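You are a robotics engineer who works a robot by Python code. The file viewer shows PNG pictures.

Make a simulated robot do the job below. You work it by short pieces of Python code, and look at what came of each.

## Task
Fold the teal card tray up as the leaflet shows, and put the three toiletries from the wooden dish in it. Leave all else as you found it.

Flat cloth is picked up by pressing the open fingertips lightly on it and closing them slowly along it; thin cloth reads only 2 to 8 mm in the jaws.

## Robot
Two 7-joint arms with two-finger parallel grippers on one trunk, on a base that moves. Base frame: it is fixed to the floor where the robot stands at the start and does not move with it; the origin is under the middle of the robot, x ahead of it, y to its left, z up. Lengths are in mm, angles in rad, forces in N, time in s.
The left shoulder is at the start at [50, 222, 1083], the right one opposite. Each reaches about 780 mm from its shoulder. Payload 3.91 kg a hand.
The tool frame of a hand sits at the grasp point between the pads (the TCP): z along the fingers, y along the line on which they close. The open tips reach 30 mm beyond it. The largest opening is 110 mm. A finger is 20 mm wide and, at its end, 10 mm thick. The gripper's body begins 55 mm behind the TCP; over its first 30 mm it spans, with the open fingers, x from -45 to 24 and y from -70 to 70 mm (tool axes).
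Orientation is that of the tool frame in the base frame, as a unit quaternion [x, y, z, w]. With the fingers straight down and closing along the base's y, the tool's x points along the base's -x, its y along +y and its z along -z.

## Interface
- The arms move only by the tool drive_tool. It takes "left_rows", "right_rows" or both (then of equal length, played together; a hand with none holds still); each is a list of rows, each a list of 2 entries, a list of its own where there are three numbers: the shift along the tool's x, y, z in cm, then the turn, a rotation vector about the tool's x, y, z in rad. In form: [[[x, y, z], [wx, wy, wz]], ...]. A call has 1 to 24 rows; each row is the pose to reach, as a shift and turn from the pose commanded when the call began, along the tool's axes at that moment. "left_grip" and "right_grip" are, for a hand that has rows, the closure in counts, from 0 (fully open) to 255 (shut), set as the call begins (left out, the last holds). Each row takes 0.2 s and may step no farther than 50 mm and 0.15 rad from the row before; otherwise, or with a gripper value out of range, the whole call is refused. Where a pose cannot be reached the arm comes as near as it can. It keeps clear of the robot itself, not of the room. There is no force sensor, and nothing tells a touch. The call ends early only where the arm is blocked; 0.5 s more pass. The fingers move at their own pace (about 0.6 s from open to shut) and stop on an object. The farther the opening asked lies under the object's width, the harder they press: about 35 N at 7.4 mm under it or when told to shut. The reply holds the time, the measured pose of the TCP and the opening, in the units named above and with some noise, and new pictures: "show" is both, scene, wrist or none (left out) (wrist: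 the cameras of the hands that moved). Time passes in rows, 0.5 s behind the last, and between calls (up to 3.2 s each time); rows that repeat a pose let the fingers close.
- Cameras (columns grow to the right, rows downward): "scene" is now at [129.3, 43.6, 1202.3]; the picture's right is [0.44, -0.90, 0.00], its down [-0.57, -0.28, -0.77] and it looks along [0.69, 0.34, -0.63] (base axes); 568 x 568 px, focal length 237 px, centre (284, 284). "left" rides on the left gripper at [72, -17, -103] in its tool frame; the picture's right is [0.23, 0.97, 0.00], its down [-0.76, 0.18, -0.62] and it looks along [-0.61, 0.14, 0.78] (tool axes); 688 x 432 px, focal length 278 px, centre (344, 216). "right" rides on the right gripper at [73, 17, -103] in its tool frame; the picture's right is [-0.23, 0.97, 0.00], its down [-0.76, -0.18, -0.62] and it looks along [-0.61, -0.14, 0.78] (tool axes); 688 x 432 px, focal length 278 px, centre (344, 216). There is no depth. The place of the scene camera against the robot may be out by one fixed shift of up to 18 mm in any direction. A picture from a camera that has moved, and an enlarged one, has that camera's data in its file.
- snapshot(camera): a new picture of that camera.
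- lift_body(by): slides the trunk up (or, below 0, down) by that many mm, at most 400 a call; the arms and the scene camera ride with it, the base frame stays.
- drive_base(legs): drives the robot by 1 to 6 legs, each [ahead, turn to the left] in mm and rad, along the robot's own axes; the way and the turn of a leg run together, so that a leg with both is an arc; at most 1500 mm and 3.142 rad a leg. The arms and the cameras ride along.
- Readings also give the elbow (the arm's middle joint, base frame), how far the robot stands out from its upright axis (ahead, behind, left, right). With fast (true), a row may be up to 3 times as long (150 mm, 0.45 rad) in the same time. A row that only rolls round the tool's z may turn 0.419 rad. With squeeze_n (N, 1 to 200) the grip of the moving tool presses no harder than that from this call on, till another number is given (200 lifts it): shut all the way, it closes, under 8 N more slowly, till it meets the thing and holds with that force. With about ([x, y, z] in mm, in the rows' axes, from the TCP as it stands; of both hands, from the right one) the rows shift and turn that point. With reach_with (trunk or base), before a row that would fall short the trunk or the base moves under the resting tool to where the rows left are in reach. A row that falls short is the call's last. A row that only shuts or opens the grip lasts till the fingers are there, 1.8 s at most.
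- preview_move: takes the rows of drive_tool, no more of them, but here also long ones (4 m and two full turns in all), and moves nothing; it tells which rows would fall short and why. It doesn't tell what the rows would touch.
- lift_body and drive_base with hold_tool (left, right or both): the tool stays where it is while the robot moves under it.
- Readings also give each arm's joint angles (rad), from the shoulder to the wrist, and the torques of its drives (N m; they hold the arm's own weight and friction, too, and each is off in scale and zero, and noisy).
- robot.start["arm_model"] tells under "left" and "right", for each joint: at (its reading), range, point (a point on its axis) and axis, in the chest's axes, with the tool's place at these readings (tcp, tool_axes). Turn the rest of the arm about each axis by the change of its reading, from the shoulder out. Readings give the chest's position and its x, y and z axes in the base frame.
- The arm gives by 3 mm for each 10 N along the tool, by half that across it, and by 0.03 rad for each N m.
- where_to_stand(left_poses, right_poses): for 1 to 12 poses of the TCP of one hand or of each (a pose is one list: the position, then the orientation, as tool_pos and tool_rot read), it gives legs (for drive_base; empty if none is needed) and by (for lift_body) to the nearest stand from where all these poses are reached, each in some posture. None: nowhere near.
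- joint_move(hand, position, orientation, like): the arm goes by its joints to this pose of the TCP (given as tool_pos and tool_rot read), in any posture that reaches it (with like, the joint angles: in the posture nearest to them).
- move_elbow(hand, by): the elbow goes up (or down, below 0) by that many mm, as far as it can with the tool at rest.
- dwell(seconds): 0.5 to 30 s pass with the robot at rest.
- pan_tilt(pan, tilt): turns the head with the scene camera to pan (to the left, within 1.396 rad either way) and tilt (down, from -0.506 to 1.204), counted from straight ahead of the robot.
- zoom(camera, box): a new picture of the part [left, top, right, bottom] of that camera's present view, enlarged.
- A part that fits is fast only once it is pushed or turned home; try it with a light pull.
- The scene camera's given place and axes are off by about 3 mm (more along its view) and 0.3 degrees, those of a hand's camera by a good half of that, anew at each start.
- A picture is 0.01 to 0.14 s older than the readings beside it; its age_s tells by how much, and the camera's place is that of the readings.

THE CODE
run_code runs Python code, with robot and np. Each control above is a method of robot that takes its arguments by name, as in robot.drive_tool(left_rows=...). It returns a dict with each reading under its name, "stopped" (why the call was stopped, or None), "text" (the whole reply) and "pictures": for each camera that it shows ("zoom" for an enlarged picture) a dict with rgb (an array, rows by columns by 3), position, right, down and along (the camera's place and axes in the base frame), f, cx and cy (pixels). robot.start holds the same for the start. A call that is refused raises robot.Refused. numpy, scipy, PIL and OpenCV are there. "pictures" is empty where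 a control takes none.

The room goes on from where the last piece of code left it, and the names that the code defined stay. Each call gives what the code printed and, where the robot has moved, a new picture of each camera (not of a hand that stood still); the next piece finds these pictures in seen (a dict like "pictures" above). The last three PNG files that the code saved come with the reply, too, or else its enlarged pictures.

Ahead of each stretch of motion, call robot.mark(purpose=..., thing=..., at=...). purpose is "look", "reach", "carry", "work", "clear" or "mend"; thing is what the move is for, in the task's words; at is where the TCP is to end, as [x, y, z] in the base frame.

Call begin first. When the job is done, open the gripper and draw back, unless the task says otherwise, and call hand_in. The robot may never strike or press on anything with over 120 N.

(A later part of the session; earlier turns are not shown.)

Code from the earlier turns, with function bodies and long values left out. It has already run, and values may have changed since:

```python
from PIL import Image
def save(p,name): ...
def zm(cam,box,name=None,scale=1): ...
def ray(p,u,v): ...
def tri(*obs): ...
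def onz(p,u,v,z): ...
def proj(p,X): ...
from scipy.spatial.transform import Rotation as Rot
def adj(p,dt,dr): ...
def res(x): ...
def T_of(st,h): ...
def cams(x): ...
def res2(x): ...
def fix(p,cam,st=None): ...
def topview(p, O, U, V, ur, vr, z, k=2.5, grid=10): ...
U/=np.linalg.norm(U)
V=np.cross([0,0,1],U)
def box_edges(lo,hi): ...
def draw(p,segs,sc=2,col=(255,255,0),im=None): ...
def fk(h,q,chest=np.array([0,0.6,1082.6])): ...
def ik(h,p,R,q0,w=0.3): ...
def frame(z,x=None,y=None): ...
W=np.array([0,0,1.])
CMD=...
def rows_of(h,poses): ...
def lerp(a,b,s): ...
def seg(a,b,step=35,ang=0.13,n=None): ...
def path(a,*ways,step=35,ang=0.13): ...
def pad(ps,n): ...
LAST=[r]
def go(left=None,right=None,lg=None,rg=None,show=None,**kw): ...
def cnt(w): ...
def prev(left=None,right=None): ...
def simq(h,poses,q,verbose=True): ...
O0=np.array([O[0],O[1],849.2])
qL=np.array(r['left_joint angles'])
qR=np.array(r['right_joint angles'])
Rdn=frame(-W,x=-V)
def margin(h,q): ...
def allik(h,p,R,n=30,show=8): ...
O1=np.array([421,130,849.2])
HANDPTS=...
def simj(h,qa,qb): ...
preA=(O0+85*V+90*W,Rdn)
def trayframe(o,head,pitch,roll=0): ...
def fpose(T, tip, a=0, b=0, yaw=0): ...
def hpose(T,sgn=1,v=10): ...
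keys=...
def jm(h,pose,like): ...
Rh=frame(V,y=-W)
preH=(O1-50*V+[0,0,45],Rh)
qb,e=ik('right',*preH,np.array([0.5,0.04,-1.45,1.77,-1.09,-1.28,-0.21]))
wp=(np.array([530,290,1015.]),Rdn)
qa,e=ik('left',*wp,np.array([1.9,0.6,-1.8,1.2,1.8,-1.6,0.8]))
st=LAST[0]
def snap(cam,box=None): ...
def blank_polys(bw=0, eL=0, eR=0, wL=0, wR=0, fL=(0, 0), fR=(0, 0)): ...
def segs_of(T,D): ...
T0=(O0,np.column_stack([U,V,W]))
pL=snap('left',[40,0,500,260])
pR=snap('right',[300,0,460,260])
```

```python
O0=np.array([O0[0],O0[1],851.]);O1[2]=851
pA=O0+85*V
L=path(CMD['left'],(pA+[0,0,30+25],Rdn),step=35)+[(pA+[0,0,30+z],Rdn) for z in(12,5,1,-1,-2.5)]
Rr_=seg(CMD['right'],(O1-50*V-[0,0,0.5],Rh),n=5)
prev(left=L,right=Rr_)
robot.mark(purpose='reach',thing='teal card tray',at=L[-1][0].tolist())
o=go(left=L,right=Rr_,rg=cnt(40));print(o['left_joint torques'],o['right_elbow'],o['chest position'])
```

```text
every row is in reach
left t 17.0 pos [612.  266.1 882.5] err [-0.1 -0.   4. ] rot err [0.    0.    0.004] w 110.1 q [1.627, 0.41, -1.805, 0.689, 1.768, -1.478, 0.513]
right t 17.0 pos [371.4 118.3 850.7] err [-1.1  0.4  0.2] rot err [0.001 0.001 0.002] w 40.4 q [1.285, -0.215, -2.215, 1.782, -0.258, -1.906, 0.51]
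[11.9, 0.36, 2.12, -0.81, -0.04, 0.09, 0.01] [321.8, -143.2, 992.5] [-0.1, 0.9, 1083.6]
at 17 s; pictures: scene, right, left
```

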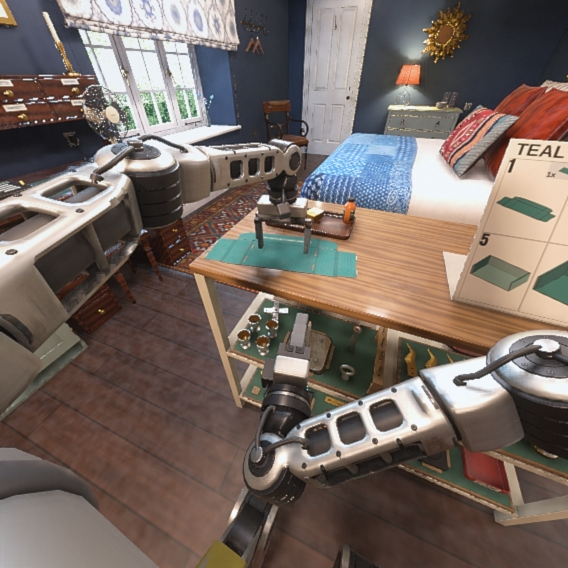

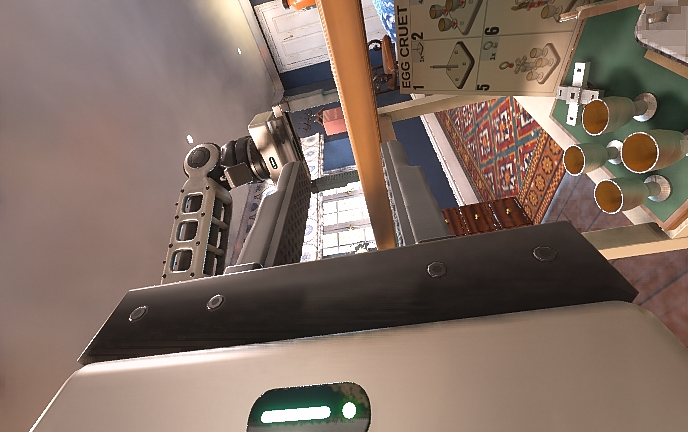

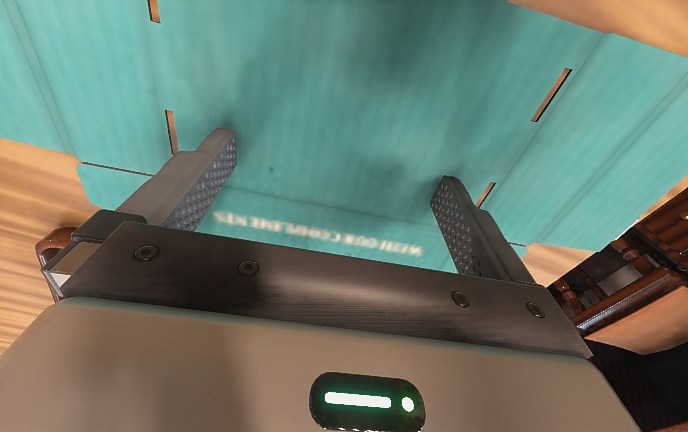

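```python
O0[2]=O1[2]=852.4
a=(O0+85*V+[0,0,30-2.5],Rdn);b=(O1+85*V+[0,0,30-2.5],Rdn)
ss=[0.03,0.09,0.18,0.29,0.41,0.53,0.65,0.77,0.87,0.94,0.98,1]
L=[lerp(a,b,s) for s in ss]
robot.mark(purpose='work',thing='teal card tray',at=b[0].tolist())
o=go(left=L);print(o['left_joint torques'])
T1=(O1,np.column_stack([U,V,W]))
pS=snap('scene',[220,200,440,420])
Image.fromarray(draw(pS,segs_of(T1,blank_polys()),col=(255,0,0))).save('a.png')
pR=snap('right')
Image.fromarray(draw(pR,segs_of(T1,blank_polys()),col=(255,0,0))).save('b.png')
```

```text
left t 19.7 pos [502.5 151.3 882.8] err [-1.   0.7  2.9] rot err [0.    0.    0.004] w 110.0 q [1.726, 0.548, -1.85, 1.48, 1.723, -1.388, 1.148]
[9.21, -1.48, 3.36, 0.29, 0.61, 0.11, -0.03]
at 20 s; pictures: scene, left, a.png, b.png
```

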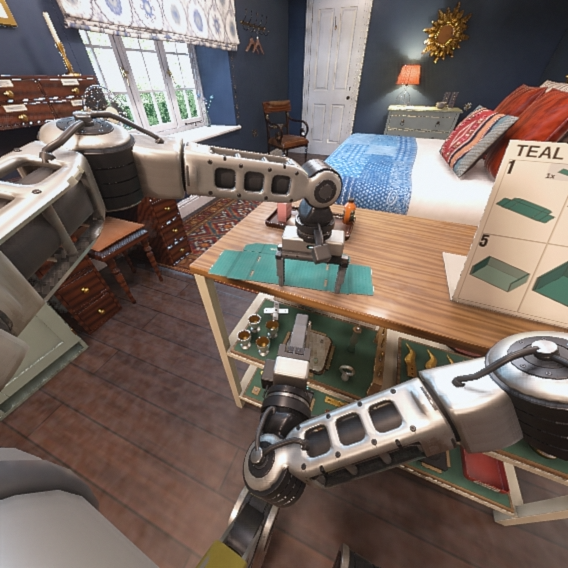

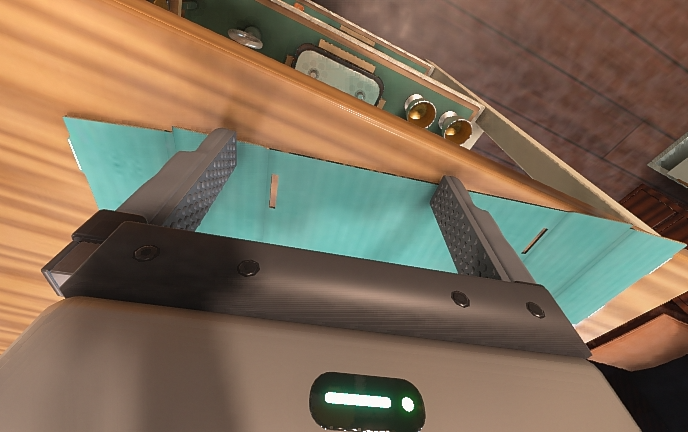

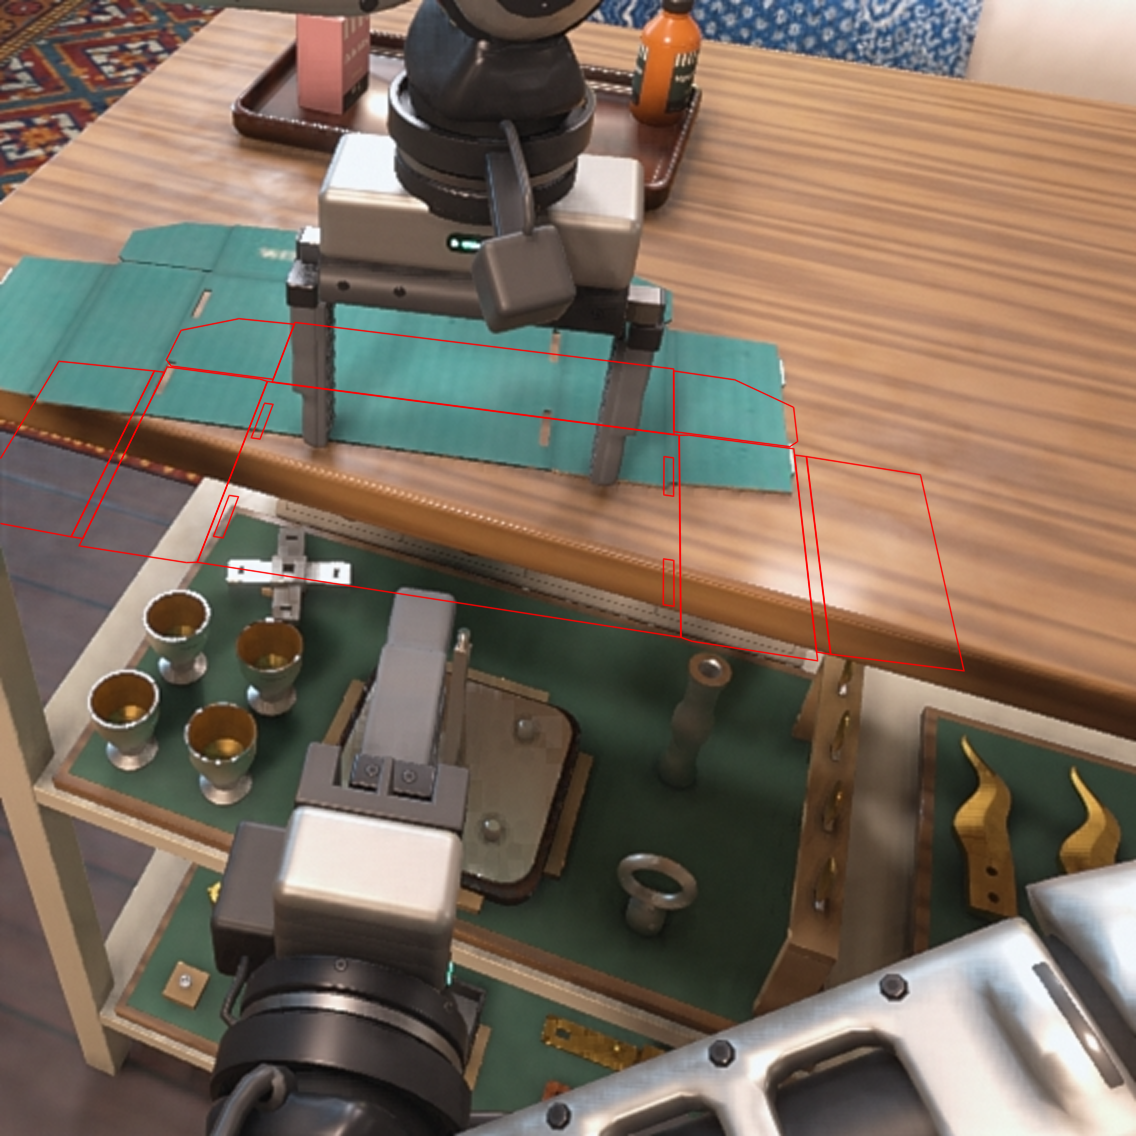

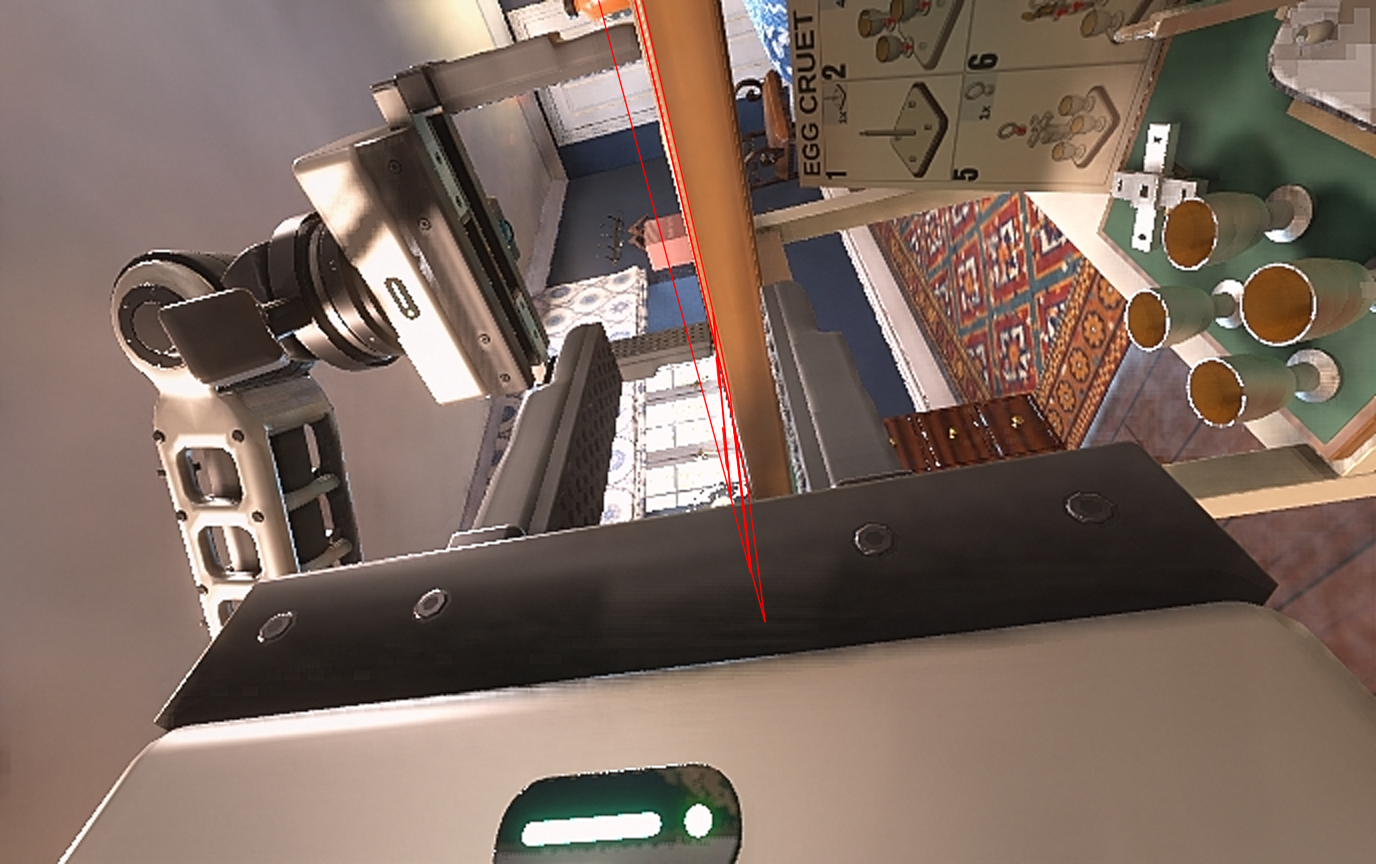

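```python
pS=snap('scene',[205,195,385,375])
Image.fromarray(topview(pS,O0,U,V,(-200,260),(-160,220),852,k=2.6)).save('a.png')
p2=snap('scene',[268,262,308,302]);p3=snap('scene',[318,262,358,302])
Image.fromarray(np.hstack([p2['rgb'],p3['rgb']])).save('b.png')
p4=snap('left',[170,100,290,176]);p5=snap('left',[400,150,520,226])
Image.fromarray(np.vstack([p4['rgb'],p5['rgb']])).save('c.png')
```

```text
at 20 s; pictures: a.png, b.png, c.png
```

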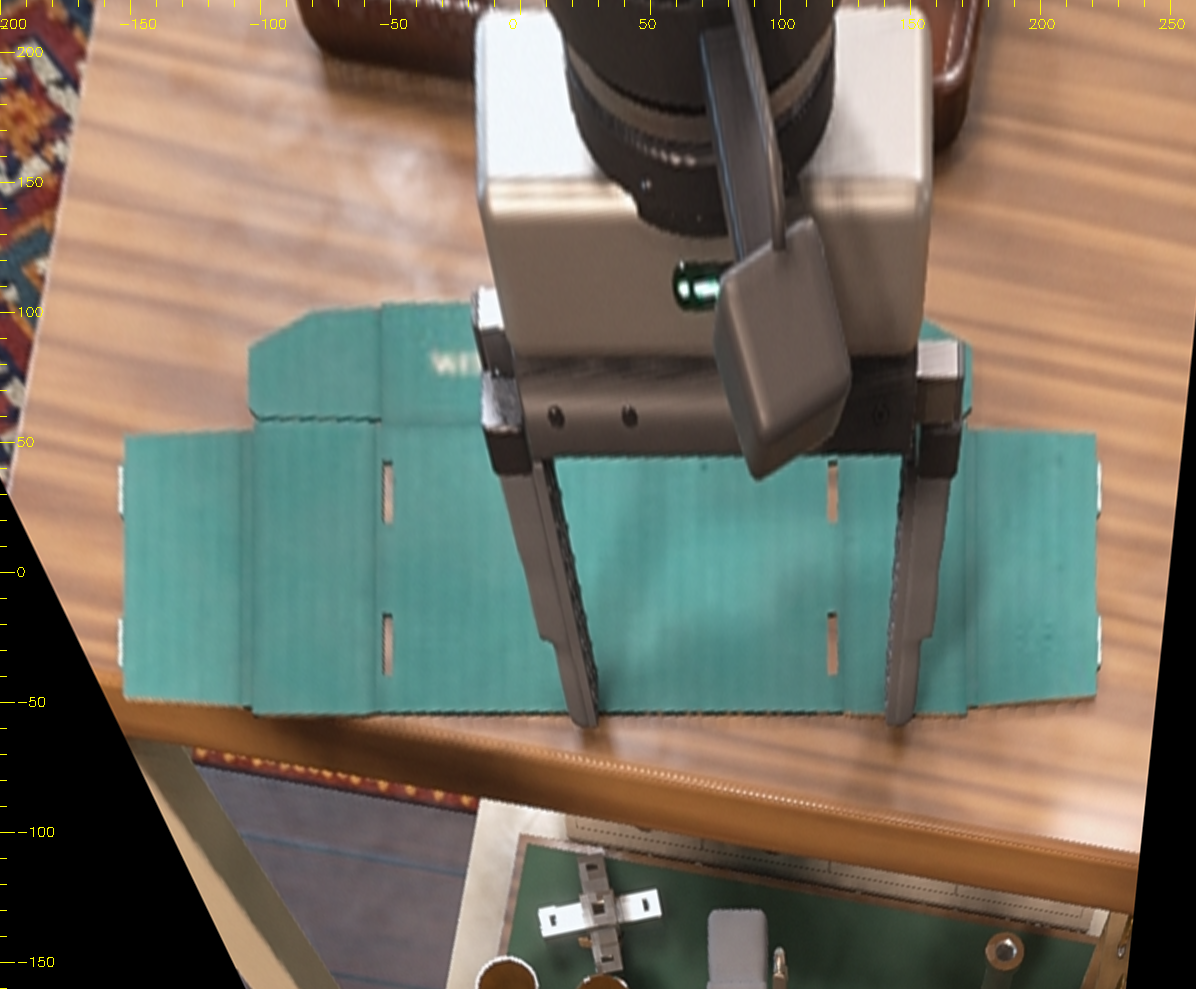

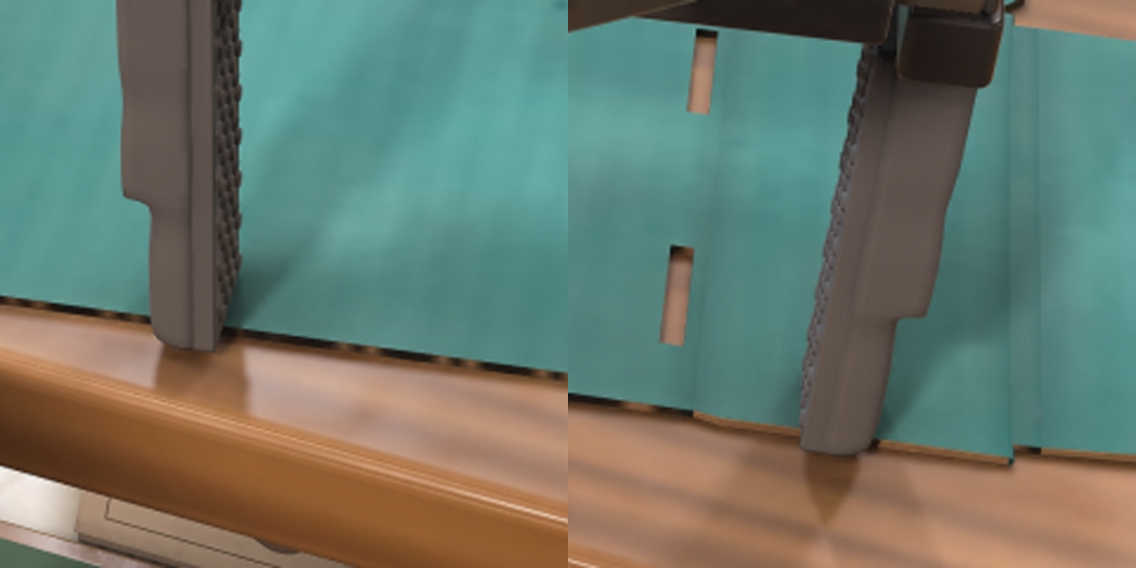

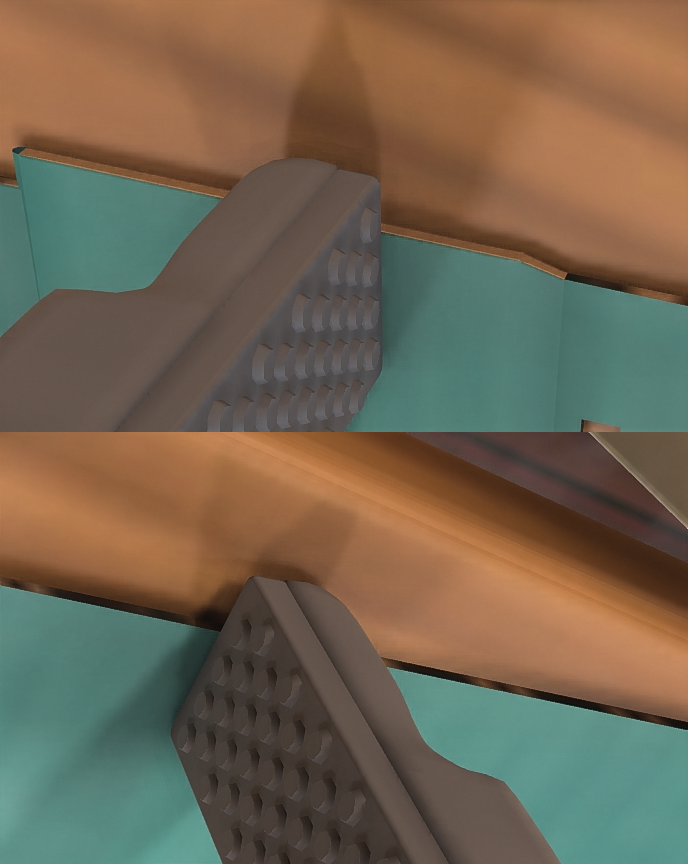

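```python
def B0(u,v,z): return np.array([O0[0],O0[1],z])+u*U+v*V
c=CMD['left'][0]
ways=[(c+[0,0,12]+4*V,Rdn),(B0(65,5,905),Rdn),(B0(48,50,908),Rdn),(B0(38,95,903),Rdn),(B0(35,120,892),Rdn),(B0(35,122,884),Rdn),(B0(35,122,880),Rdn),(B0(35,121,879.8),Rdn)]
L=path(CMD['left'],*ways,step=49.5)
L+=[(B0(35,v,879.8),Rdn) for v in(116,110,102,92,80,68,57,50,46)]
O1=B0(35,-122,852.4);print(O1)
Rr_=[CMD['right']]*6+seg(CMD['right'],(O1-50*V-[0,0,0.7],Rh),n=8)
Tair=trayframe((410,130,890),14,30)
prev(left=L,right=Rr_)
prev(right=[(O1-50*V,Rh),(O1+10*V,Rh),hpose(Tair,-1)])
```

```text
[419.75981881 181.96061833 852.4       ]
left hand would fall short: row 6, 7, 8, 9, 10, 11 (row 6: the arm is stretched; short by 20.0 mm and 0.0 rad; another posture of the arm reaches the last pose; with reach_with the robot looks for a place from which the rows are in reach)
every row is in reach
at 20 s; pictures: scene
```

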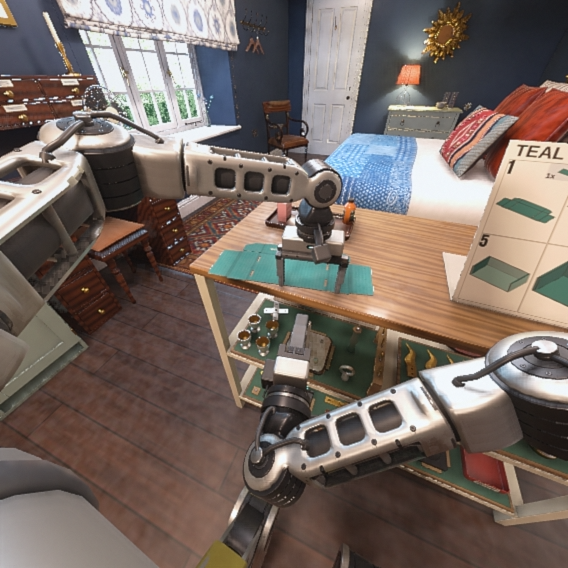

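```python
Rt=Rot.from_rotvec(U*np.radians(14)).as_matrix()@Rdn
def E(u,v,z,R=Rt): return (B0(u,v,z)-R@[10,0,30],R)
Rm=Rot.from_rotvec(U*np.radians(3)).as_matrix()@Rdn;Rm2=Rot.from_rotvec(U*np.radians(8)).as_matrix()@Rdn
L=[(c+[0,0,10]+2*V,Rdn),E(70,-25,874,Rm),E(55,18,878,Rm2),E(43,62,876),E(36,98,869),E(35,111,859),E(35,113,852),E(35,112,850)]
L+=[E(35,v,849.8) for v in(108,103,96,86,74,62,51,42,37,35)]
Rr_=[CMD['right']]*8+seg(CMD['right'],(O1-50*V-[0,0,0.7],Rh),n=6)
o=prev(left=L,right=Rr_)
if 'every row' in o['text']:
    robot.mark(purpose='mend',thing='teal card tray',at=L[-1][0].tolist())
    o=go(left=L,right=Rr_);print(o['left_joint torques'])
    T1=(O1,np.column_stack([U,V,W]))
    pS=snap('scene',[195,200,395,400])
    Image.fromarray(draw(pS,segs_of(T1,blank_polys()),col=(255,0,0))).save('a.png')
```

```text
every row is in reach
left t 23.6 pos [574.6 220.4 883.1] err [ 0.2 -0.3  1.8] rot err [-0.002  0.002  0.001] w 110.1 q [1.731, 0.616, -1.89, 1.363, 1.538, -1.243, 1.007]
right t 23.6 pos [371.4 170.3 850.8] err [ 0.1  0.5 -0.9] rot err [0.001 0.003 0.004] w 40.4 q [1.115, -0.276, -2.068, 1.597, -0.391, -1.798, 0.33]
[13.36, 0.3, 4.94, -0.95, -0.15, 0.13, 0.0]
at 24 s; pictures: scene, right, left, a.png
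```

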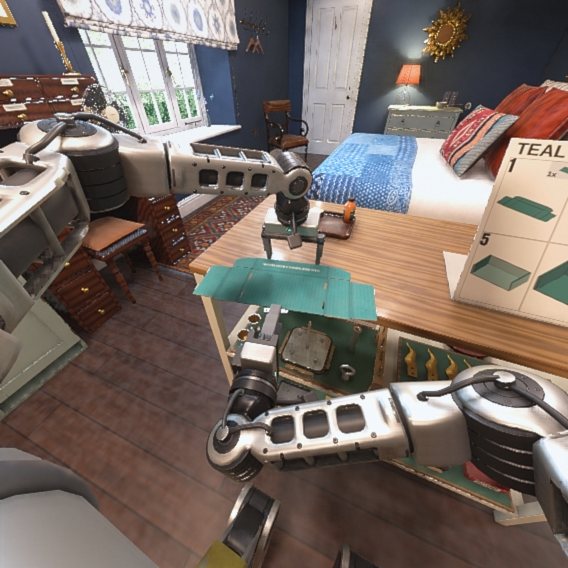

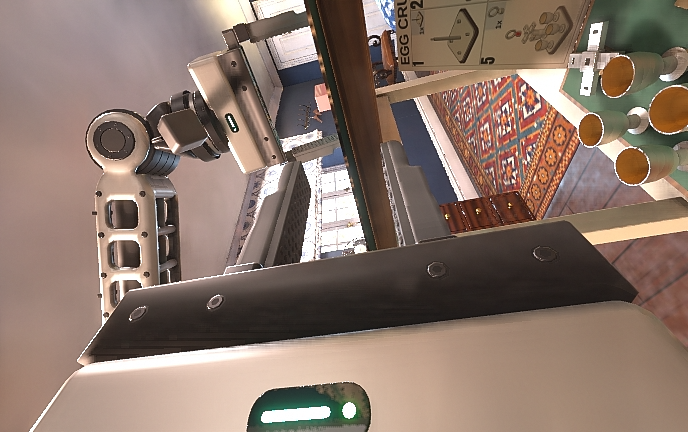

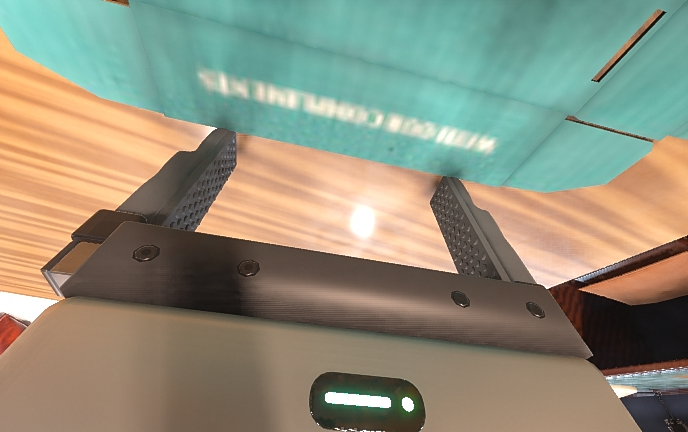

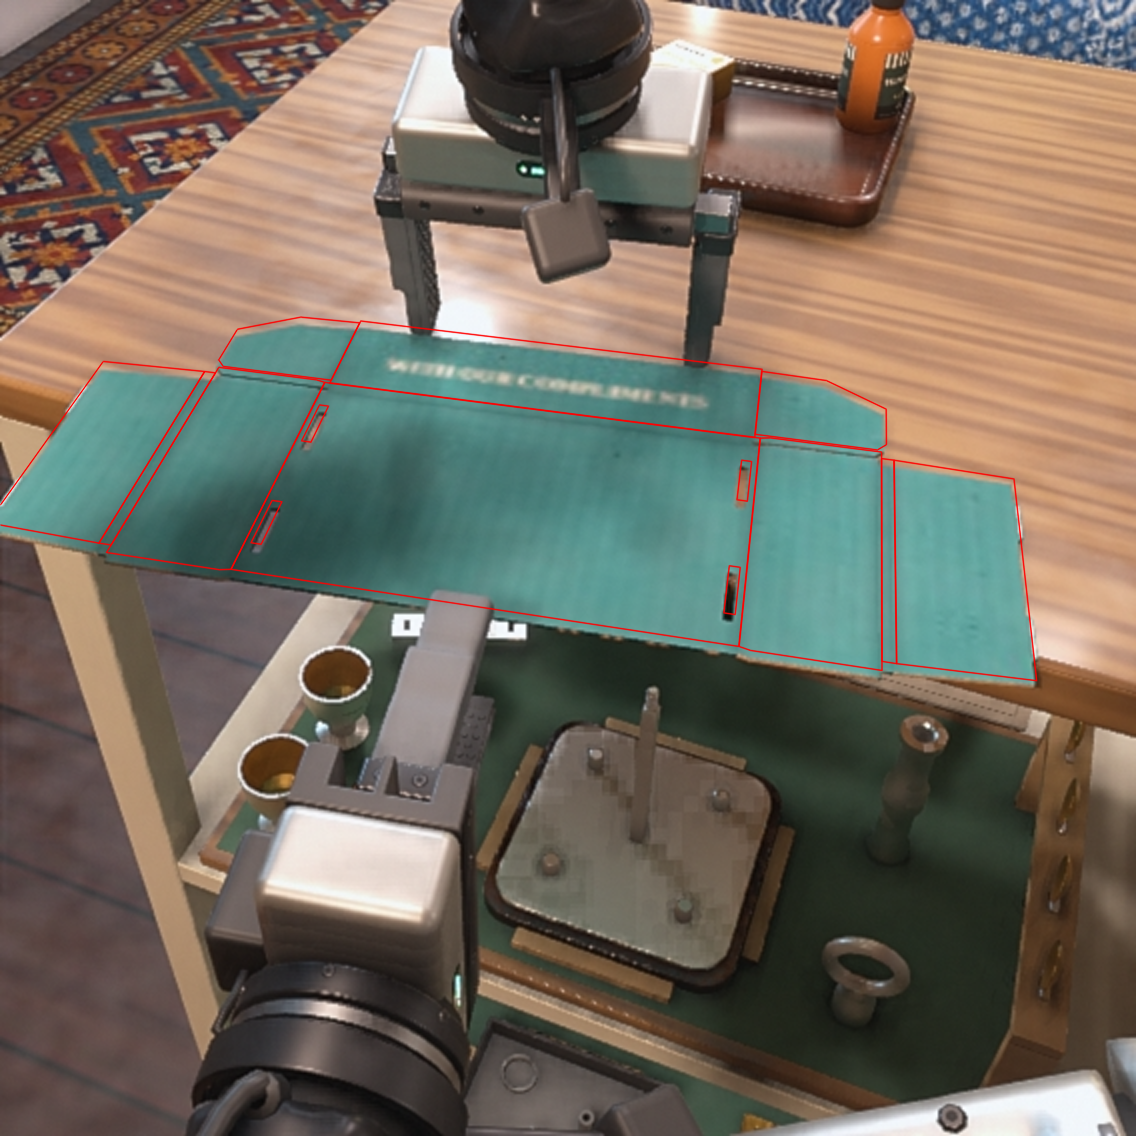

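```python
pR=snap('right',[260,0,460,260])
T1=(O1-2*V,np.column_stack([U,V,W]))
D=blank_polys()
Image.fromarray(draw(pR,segs_of(T1,{'base':D['base']}),col=(255,0,0))).save('a.png')
pL=snap('left')
Image.fromarray(draw(pL,segs_of(T1,D),col=(255,0,0))).save('b.png')
```

```text
at 24 s; pictures: a.png, b.png
```

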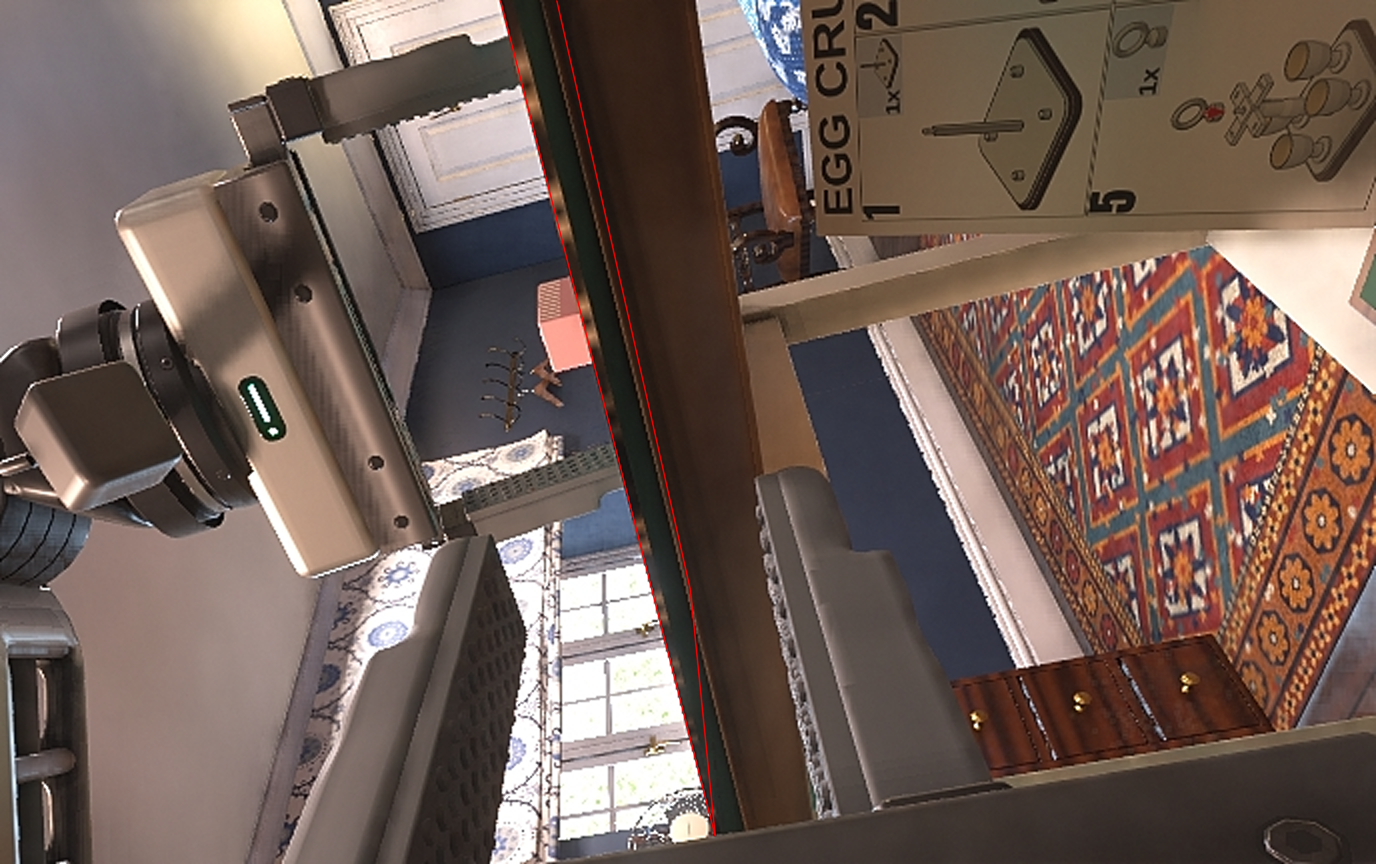

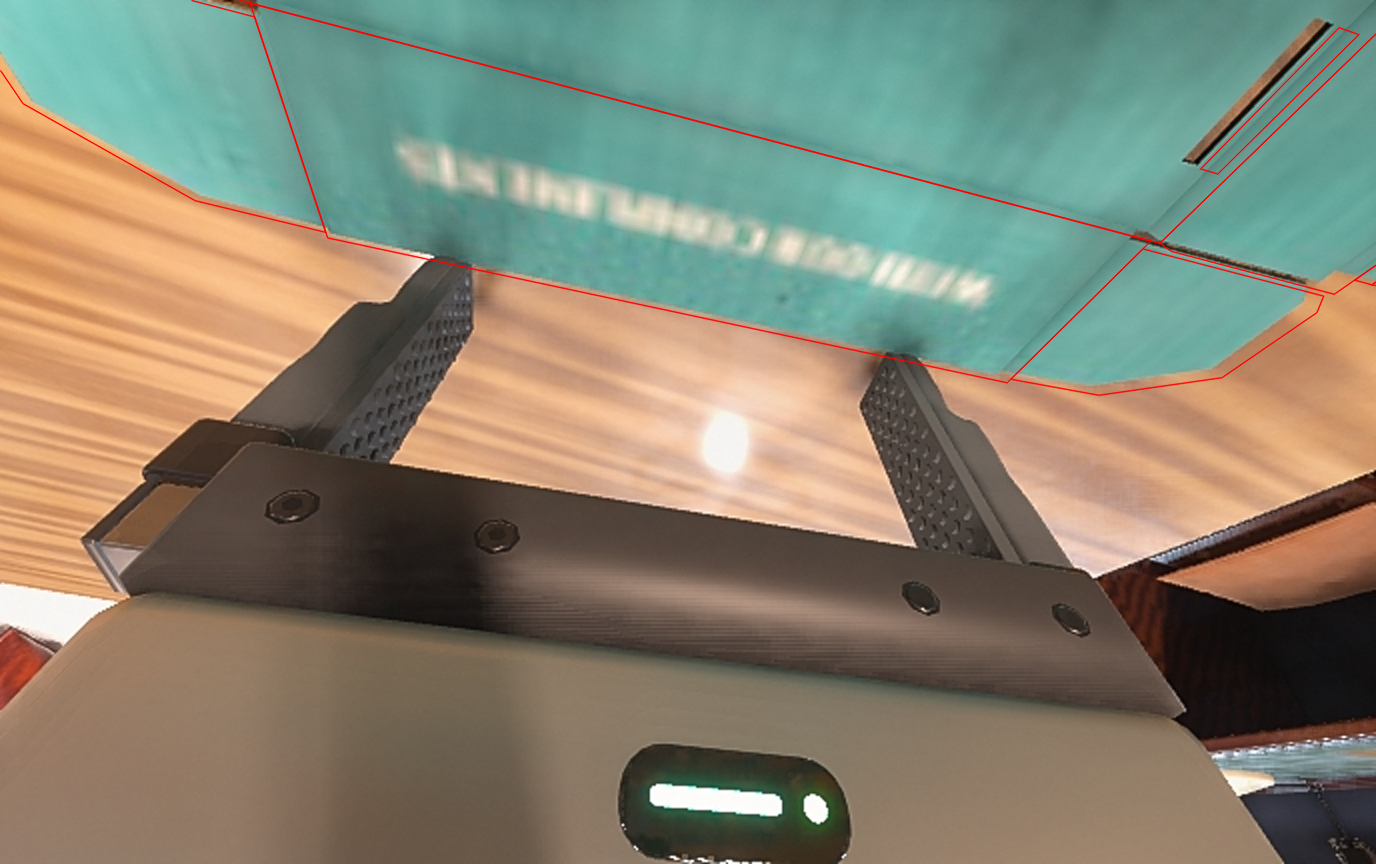

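```python
g=(np.array([O1[0],O1[1],852.3])+8*V+0.7*U,Rh)
a=CMD['right']
Rr_=[lerp(a,g,s) for s in(0.2,0.5,0.78,0.94,1)]
c=CMD['left']
Lw=(B0(62,62,895)+[0,0,30],Rot.from_rotvec(U*np.radians(5)).as_matrix()@Rdn)
L=[(c[0]+3*V+[0,0,5],c[1])]+seg((c[0]+3*V+[0,0,5],c[1]),Lw,n=4)
robot.mark(purpose='reach',thing='teal card tray',at=g[0].tolist())
o=go(left=L,right=Rr_,rg=cnt(24))
o=go(left=[CMD['left']],right=[g],rg=255,lg=255)
print(o['right_elbow'])
```

```text
left t 25.2 pos [606.6 199.6 925.1] err [ 1.8 -0.8  0.1] rot err [-0.001  0.001 -0.   ] w 110.1 q [1.731, 0.4, -1.803, 0.935, 1.731, -1.463, 0.763]
right t 25.2 pos [427.5 183.3 851.2] err [-0.2  0.1 -1.1] rot err [0.001 0.003 0.004] w 24.3 q [1.059, -0.234, -1.93, 1.433, -0.473, -1.574, 0.269]
left t 26.1 pos [606.7 199.8 925. ] err [ 1.9 -0.6  0. ] rot err [-0.001  0.001 -0.   ] w 0.0 q [1.731, 0.401, -1.805, 0.937, 1.731, -1.461, 0.764]
right t 26.1 pos [427.5 183.3 851.1] err [-0.2  0.1 -1.2] rot err [0.001 0.003 0.004] w 1.2 q [1.059, -0.234, -1.93, 1.433, -0.473, -1.574, 0.269]
[295.9, -136.6, 936.3]
at 26 s; pictures: scene, right, left
```

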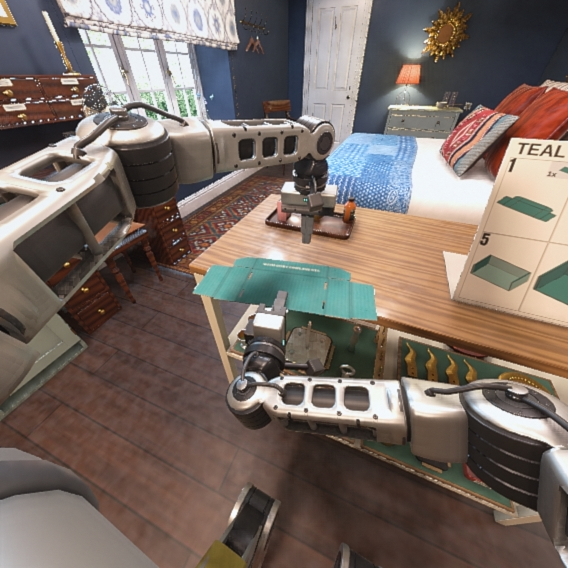

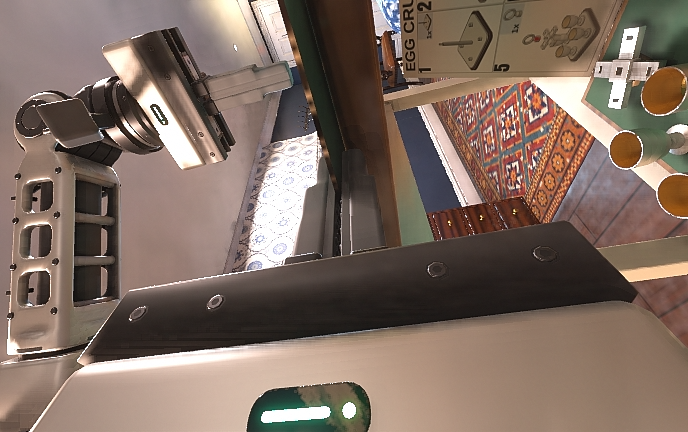

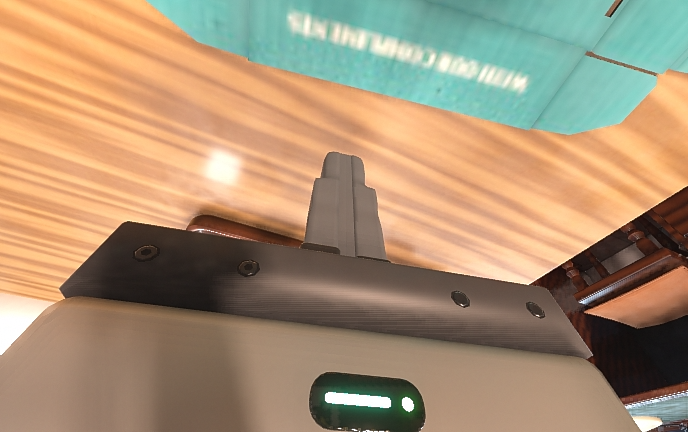

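```python
def hpose(T,v=10): return (T[0]+T[1]@np.array([0,v,-0.7]),T[1]@frame([0,1,0],y=[0,0,-1]))
Tc=trayframe((395,140,885),14,30)
hp=hpose(Tc)
a=CMD['right']
Rr_=[(a[0]+[-1,0,6],a[1])]+[lerp((a[0]+[-1,0,6],a[1]),hp,s) for s in(0.12,0.3,0.5,0.7,0.87,0.97,1)]
def epose(T,e,a=0,b=0,yaw=0,off=(10,0,30)):
    R=T[1]@Rot.from_euler('XYZ',[-a,-b,yaw],degrees=True).as_matrix()@frame([0,0,-1],x=[0,-1,0])
    return (T[0]+T[1]@np.array(e,float)-R@np.array(off,float),R)
pre=epose(Tc,(0,172,-30),45);print(pre[0])
L=[CMD['left']]*2+seg(CMD['left'],pre,n=7)
o=prev(left=L,right=Rr_)
if 'every row' in o['text']:
    robot.mark(purpose='carry',thing='teal card tray',at=hp[0].tolist())
    o=go(left=L,right=Rr_);print(o['right_elbow'])
def Tmeas(o=None):
    p,R=T_of(o or LAST[0],'right');Rt=R@frame([0,1,0],y=[0,0,-1]).T
    return (p-Rt@np.array([0,10,-0.7]),Rt)
SC=0.991
def model(**k): return {n:v*SC for n,v in blank_polys(**k).items()}
def look(box,name='a.png',cam='scene',**k):
    p=snap(cam,box);Image.fromarray(draw(p,segs_of(Tmeas(),model(**k)),col=(255,0,0))).save(name);return p
pS=look([200,170,430,400])
```

```text
[570.99243199 183.87984158 971.40882222]
every row is in reach
left t 28.4 pos [570.7 183.1 970.5] err [-0.3 -0.8 -0.9] rot err [-0.003 -0.005  0.003] w 0.0 q [1.744, 0.237, -1.733, 0.581, 1.916, -1.855, 0.611]
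right t 28.4 pos [403.1 142.2 889.9] err [-0.6  0.   0.5] rot err [ 0.001  0.002 -0.001] w 1.2 q [0.918, -0.134, -1.95, 1.389, -1.138, -1.688, 0.318]
[279.5, -164.7, 901.3]
at 28 s; pictures: scene, right, left, a.png
```

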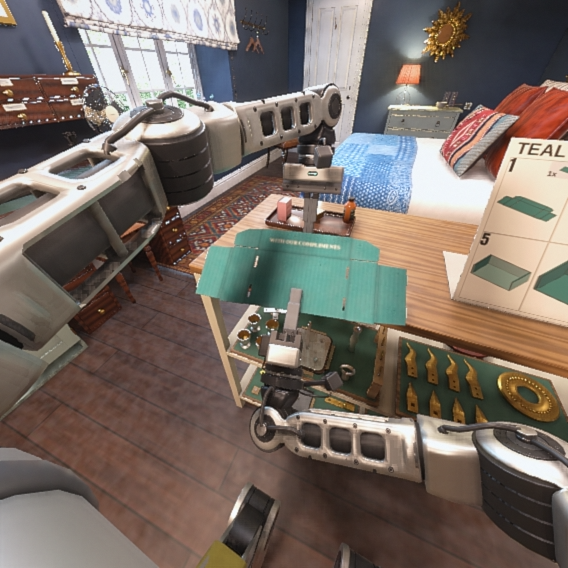

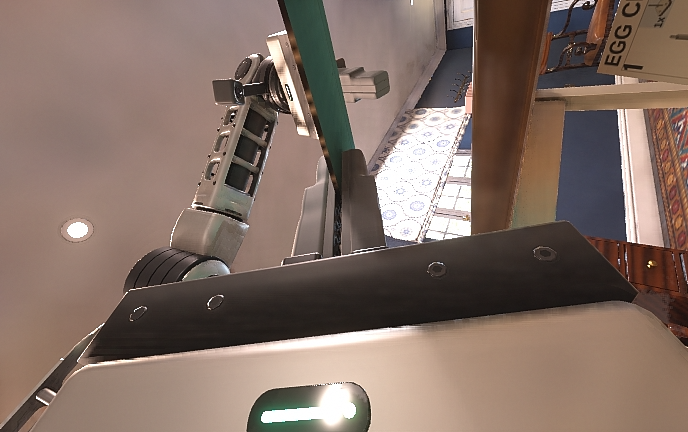

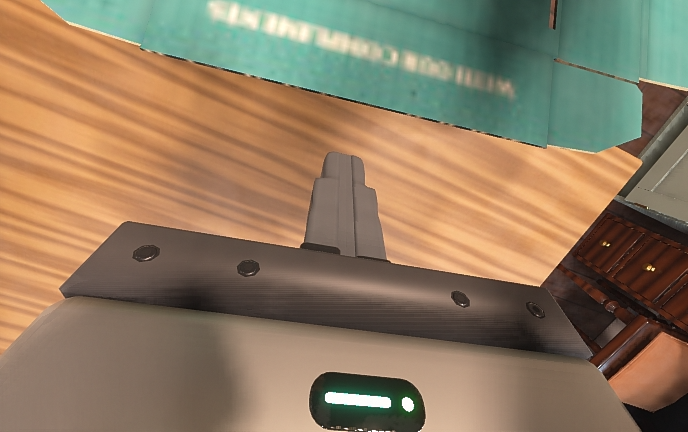

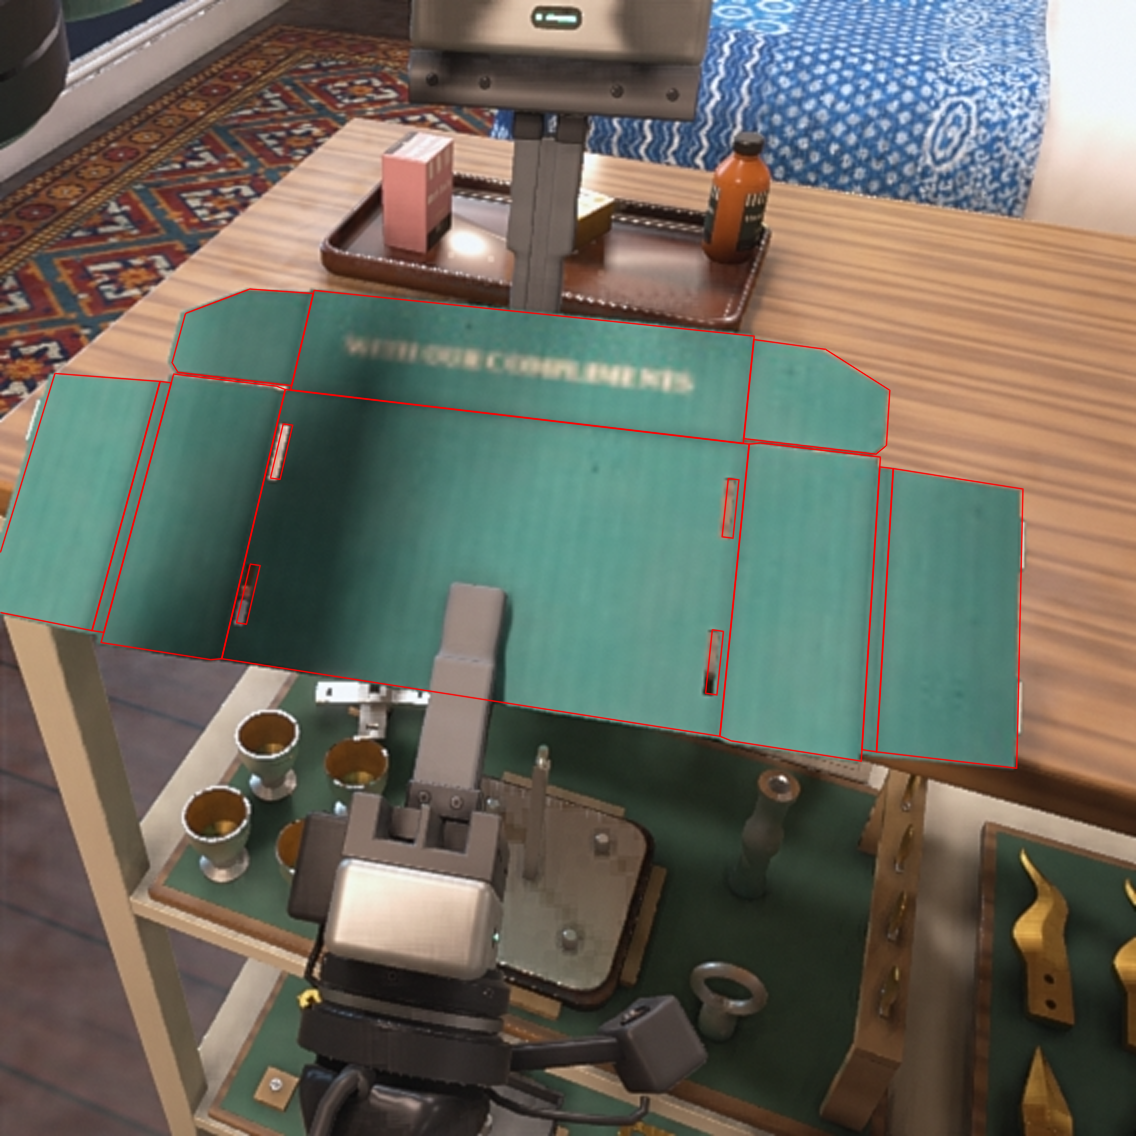

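```python
def back_E(th,r=32):
    t=np.radians(th);d=np.array([np.cos(t),np.sin(t)]);n=np.array([np.sin(t),-np.cos(t)]);H=np.array([111,-0.7])
    e=H+r*d+0.8*n if th>=45 else H+45.6*d+0.8*n-(45.6-r)*np.array([.707,.707])
    return (0,e[0],e[1])
L=[epose(Tc,(0,160,-24),45),epose(Tc,(0,150,-15),45)]+[epose(Tc,back_E(t),45) for t in(3,13,24,35,46,57,68,79,89,97,103,106)]
robot.mark(purpose='work',thing='back wall of the teal card tray',at=L[-1][0].tolist())
o=go(left=L);print(o['left_joint torques'],o['right_tool_pos'],o['right_joint torques'])
pS=look([200,170,430,400],bw=106)
pR=look(None,'b.png','right',bw=106)
```

```text
left t 31.6 pos [484.  162.1 991.3] err [ 0.3 -0.   2.2] rot err [ 0.003 -0.001  0.006] w 0.0 q [1.841, 0.529, -1.709, 1.285, 2.016, -1.778, 1.026]
[11.55, -1.44, 4.34, -0.01, 0.74, -0.13, 0.04] [403.2, 141.4, 889.1] [9.85, -3.99, 4.69, 2.42, -0.54, -0.07, -0.17]
at 32 s; pictures: scene, left, a.png, b.png
```

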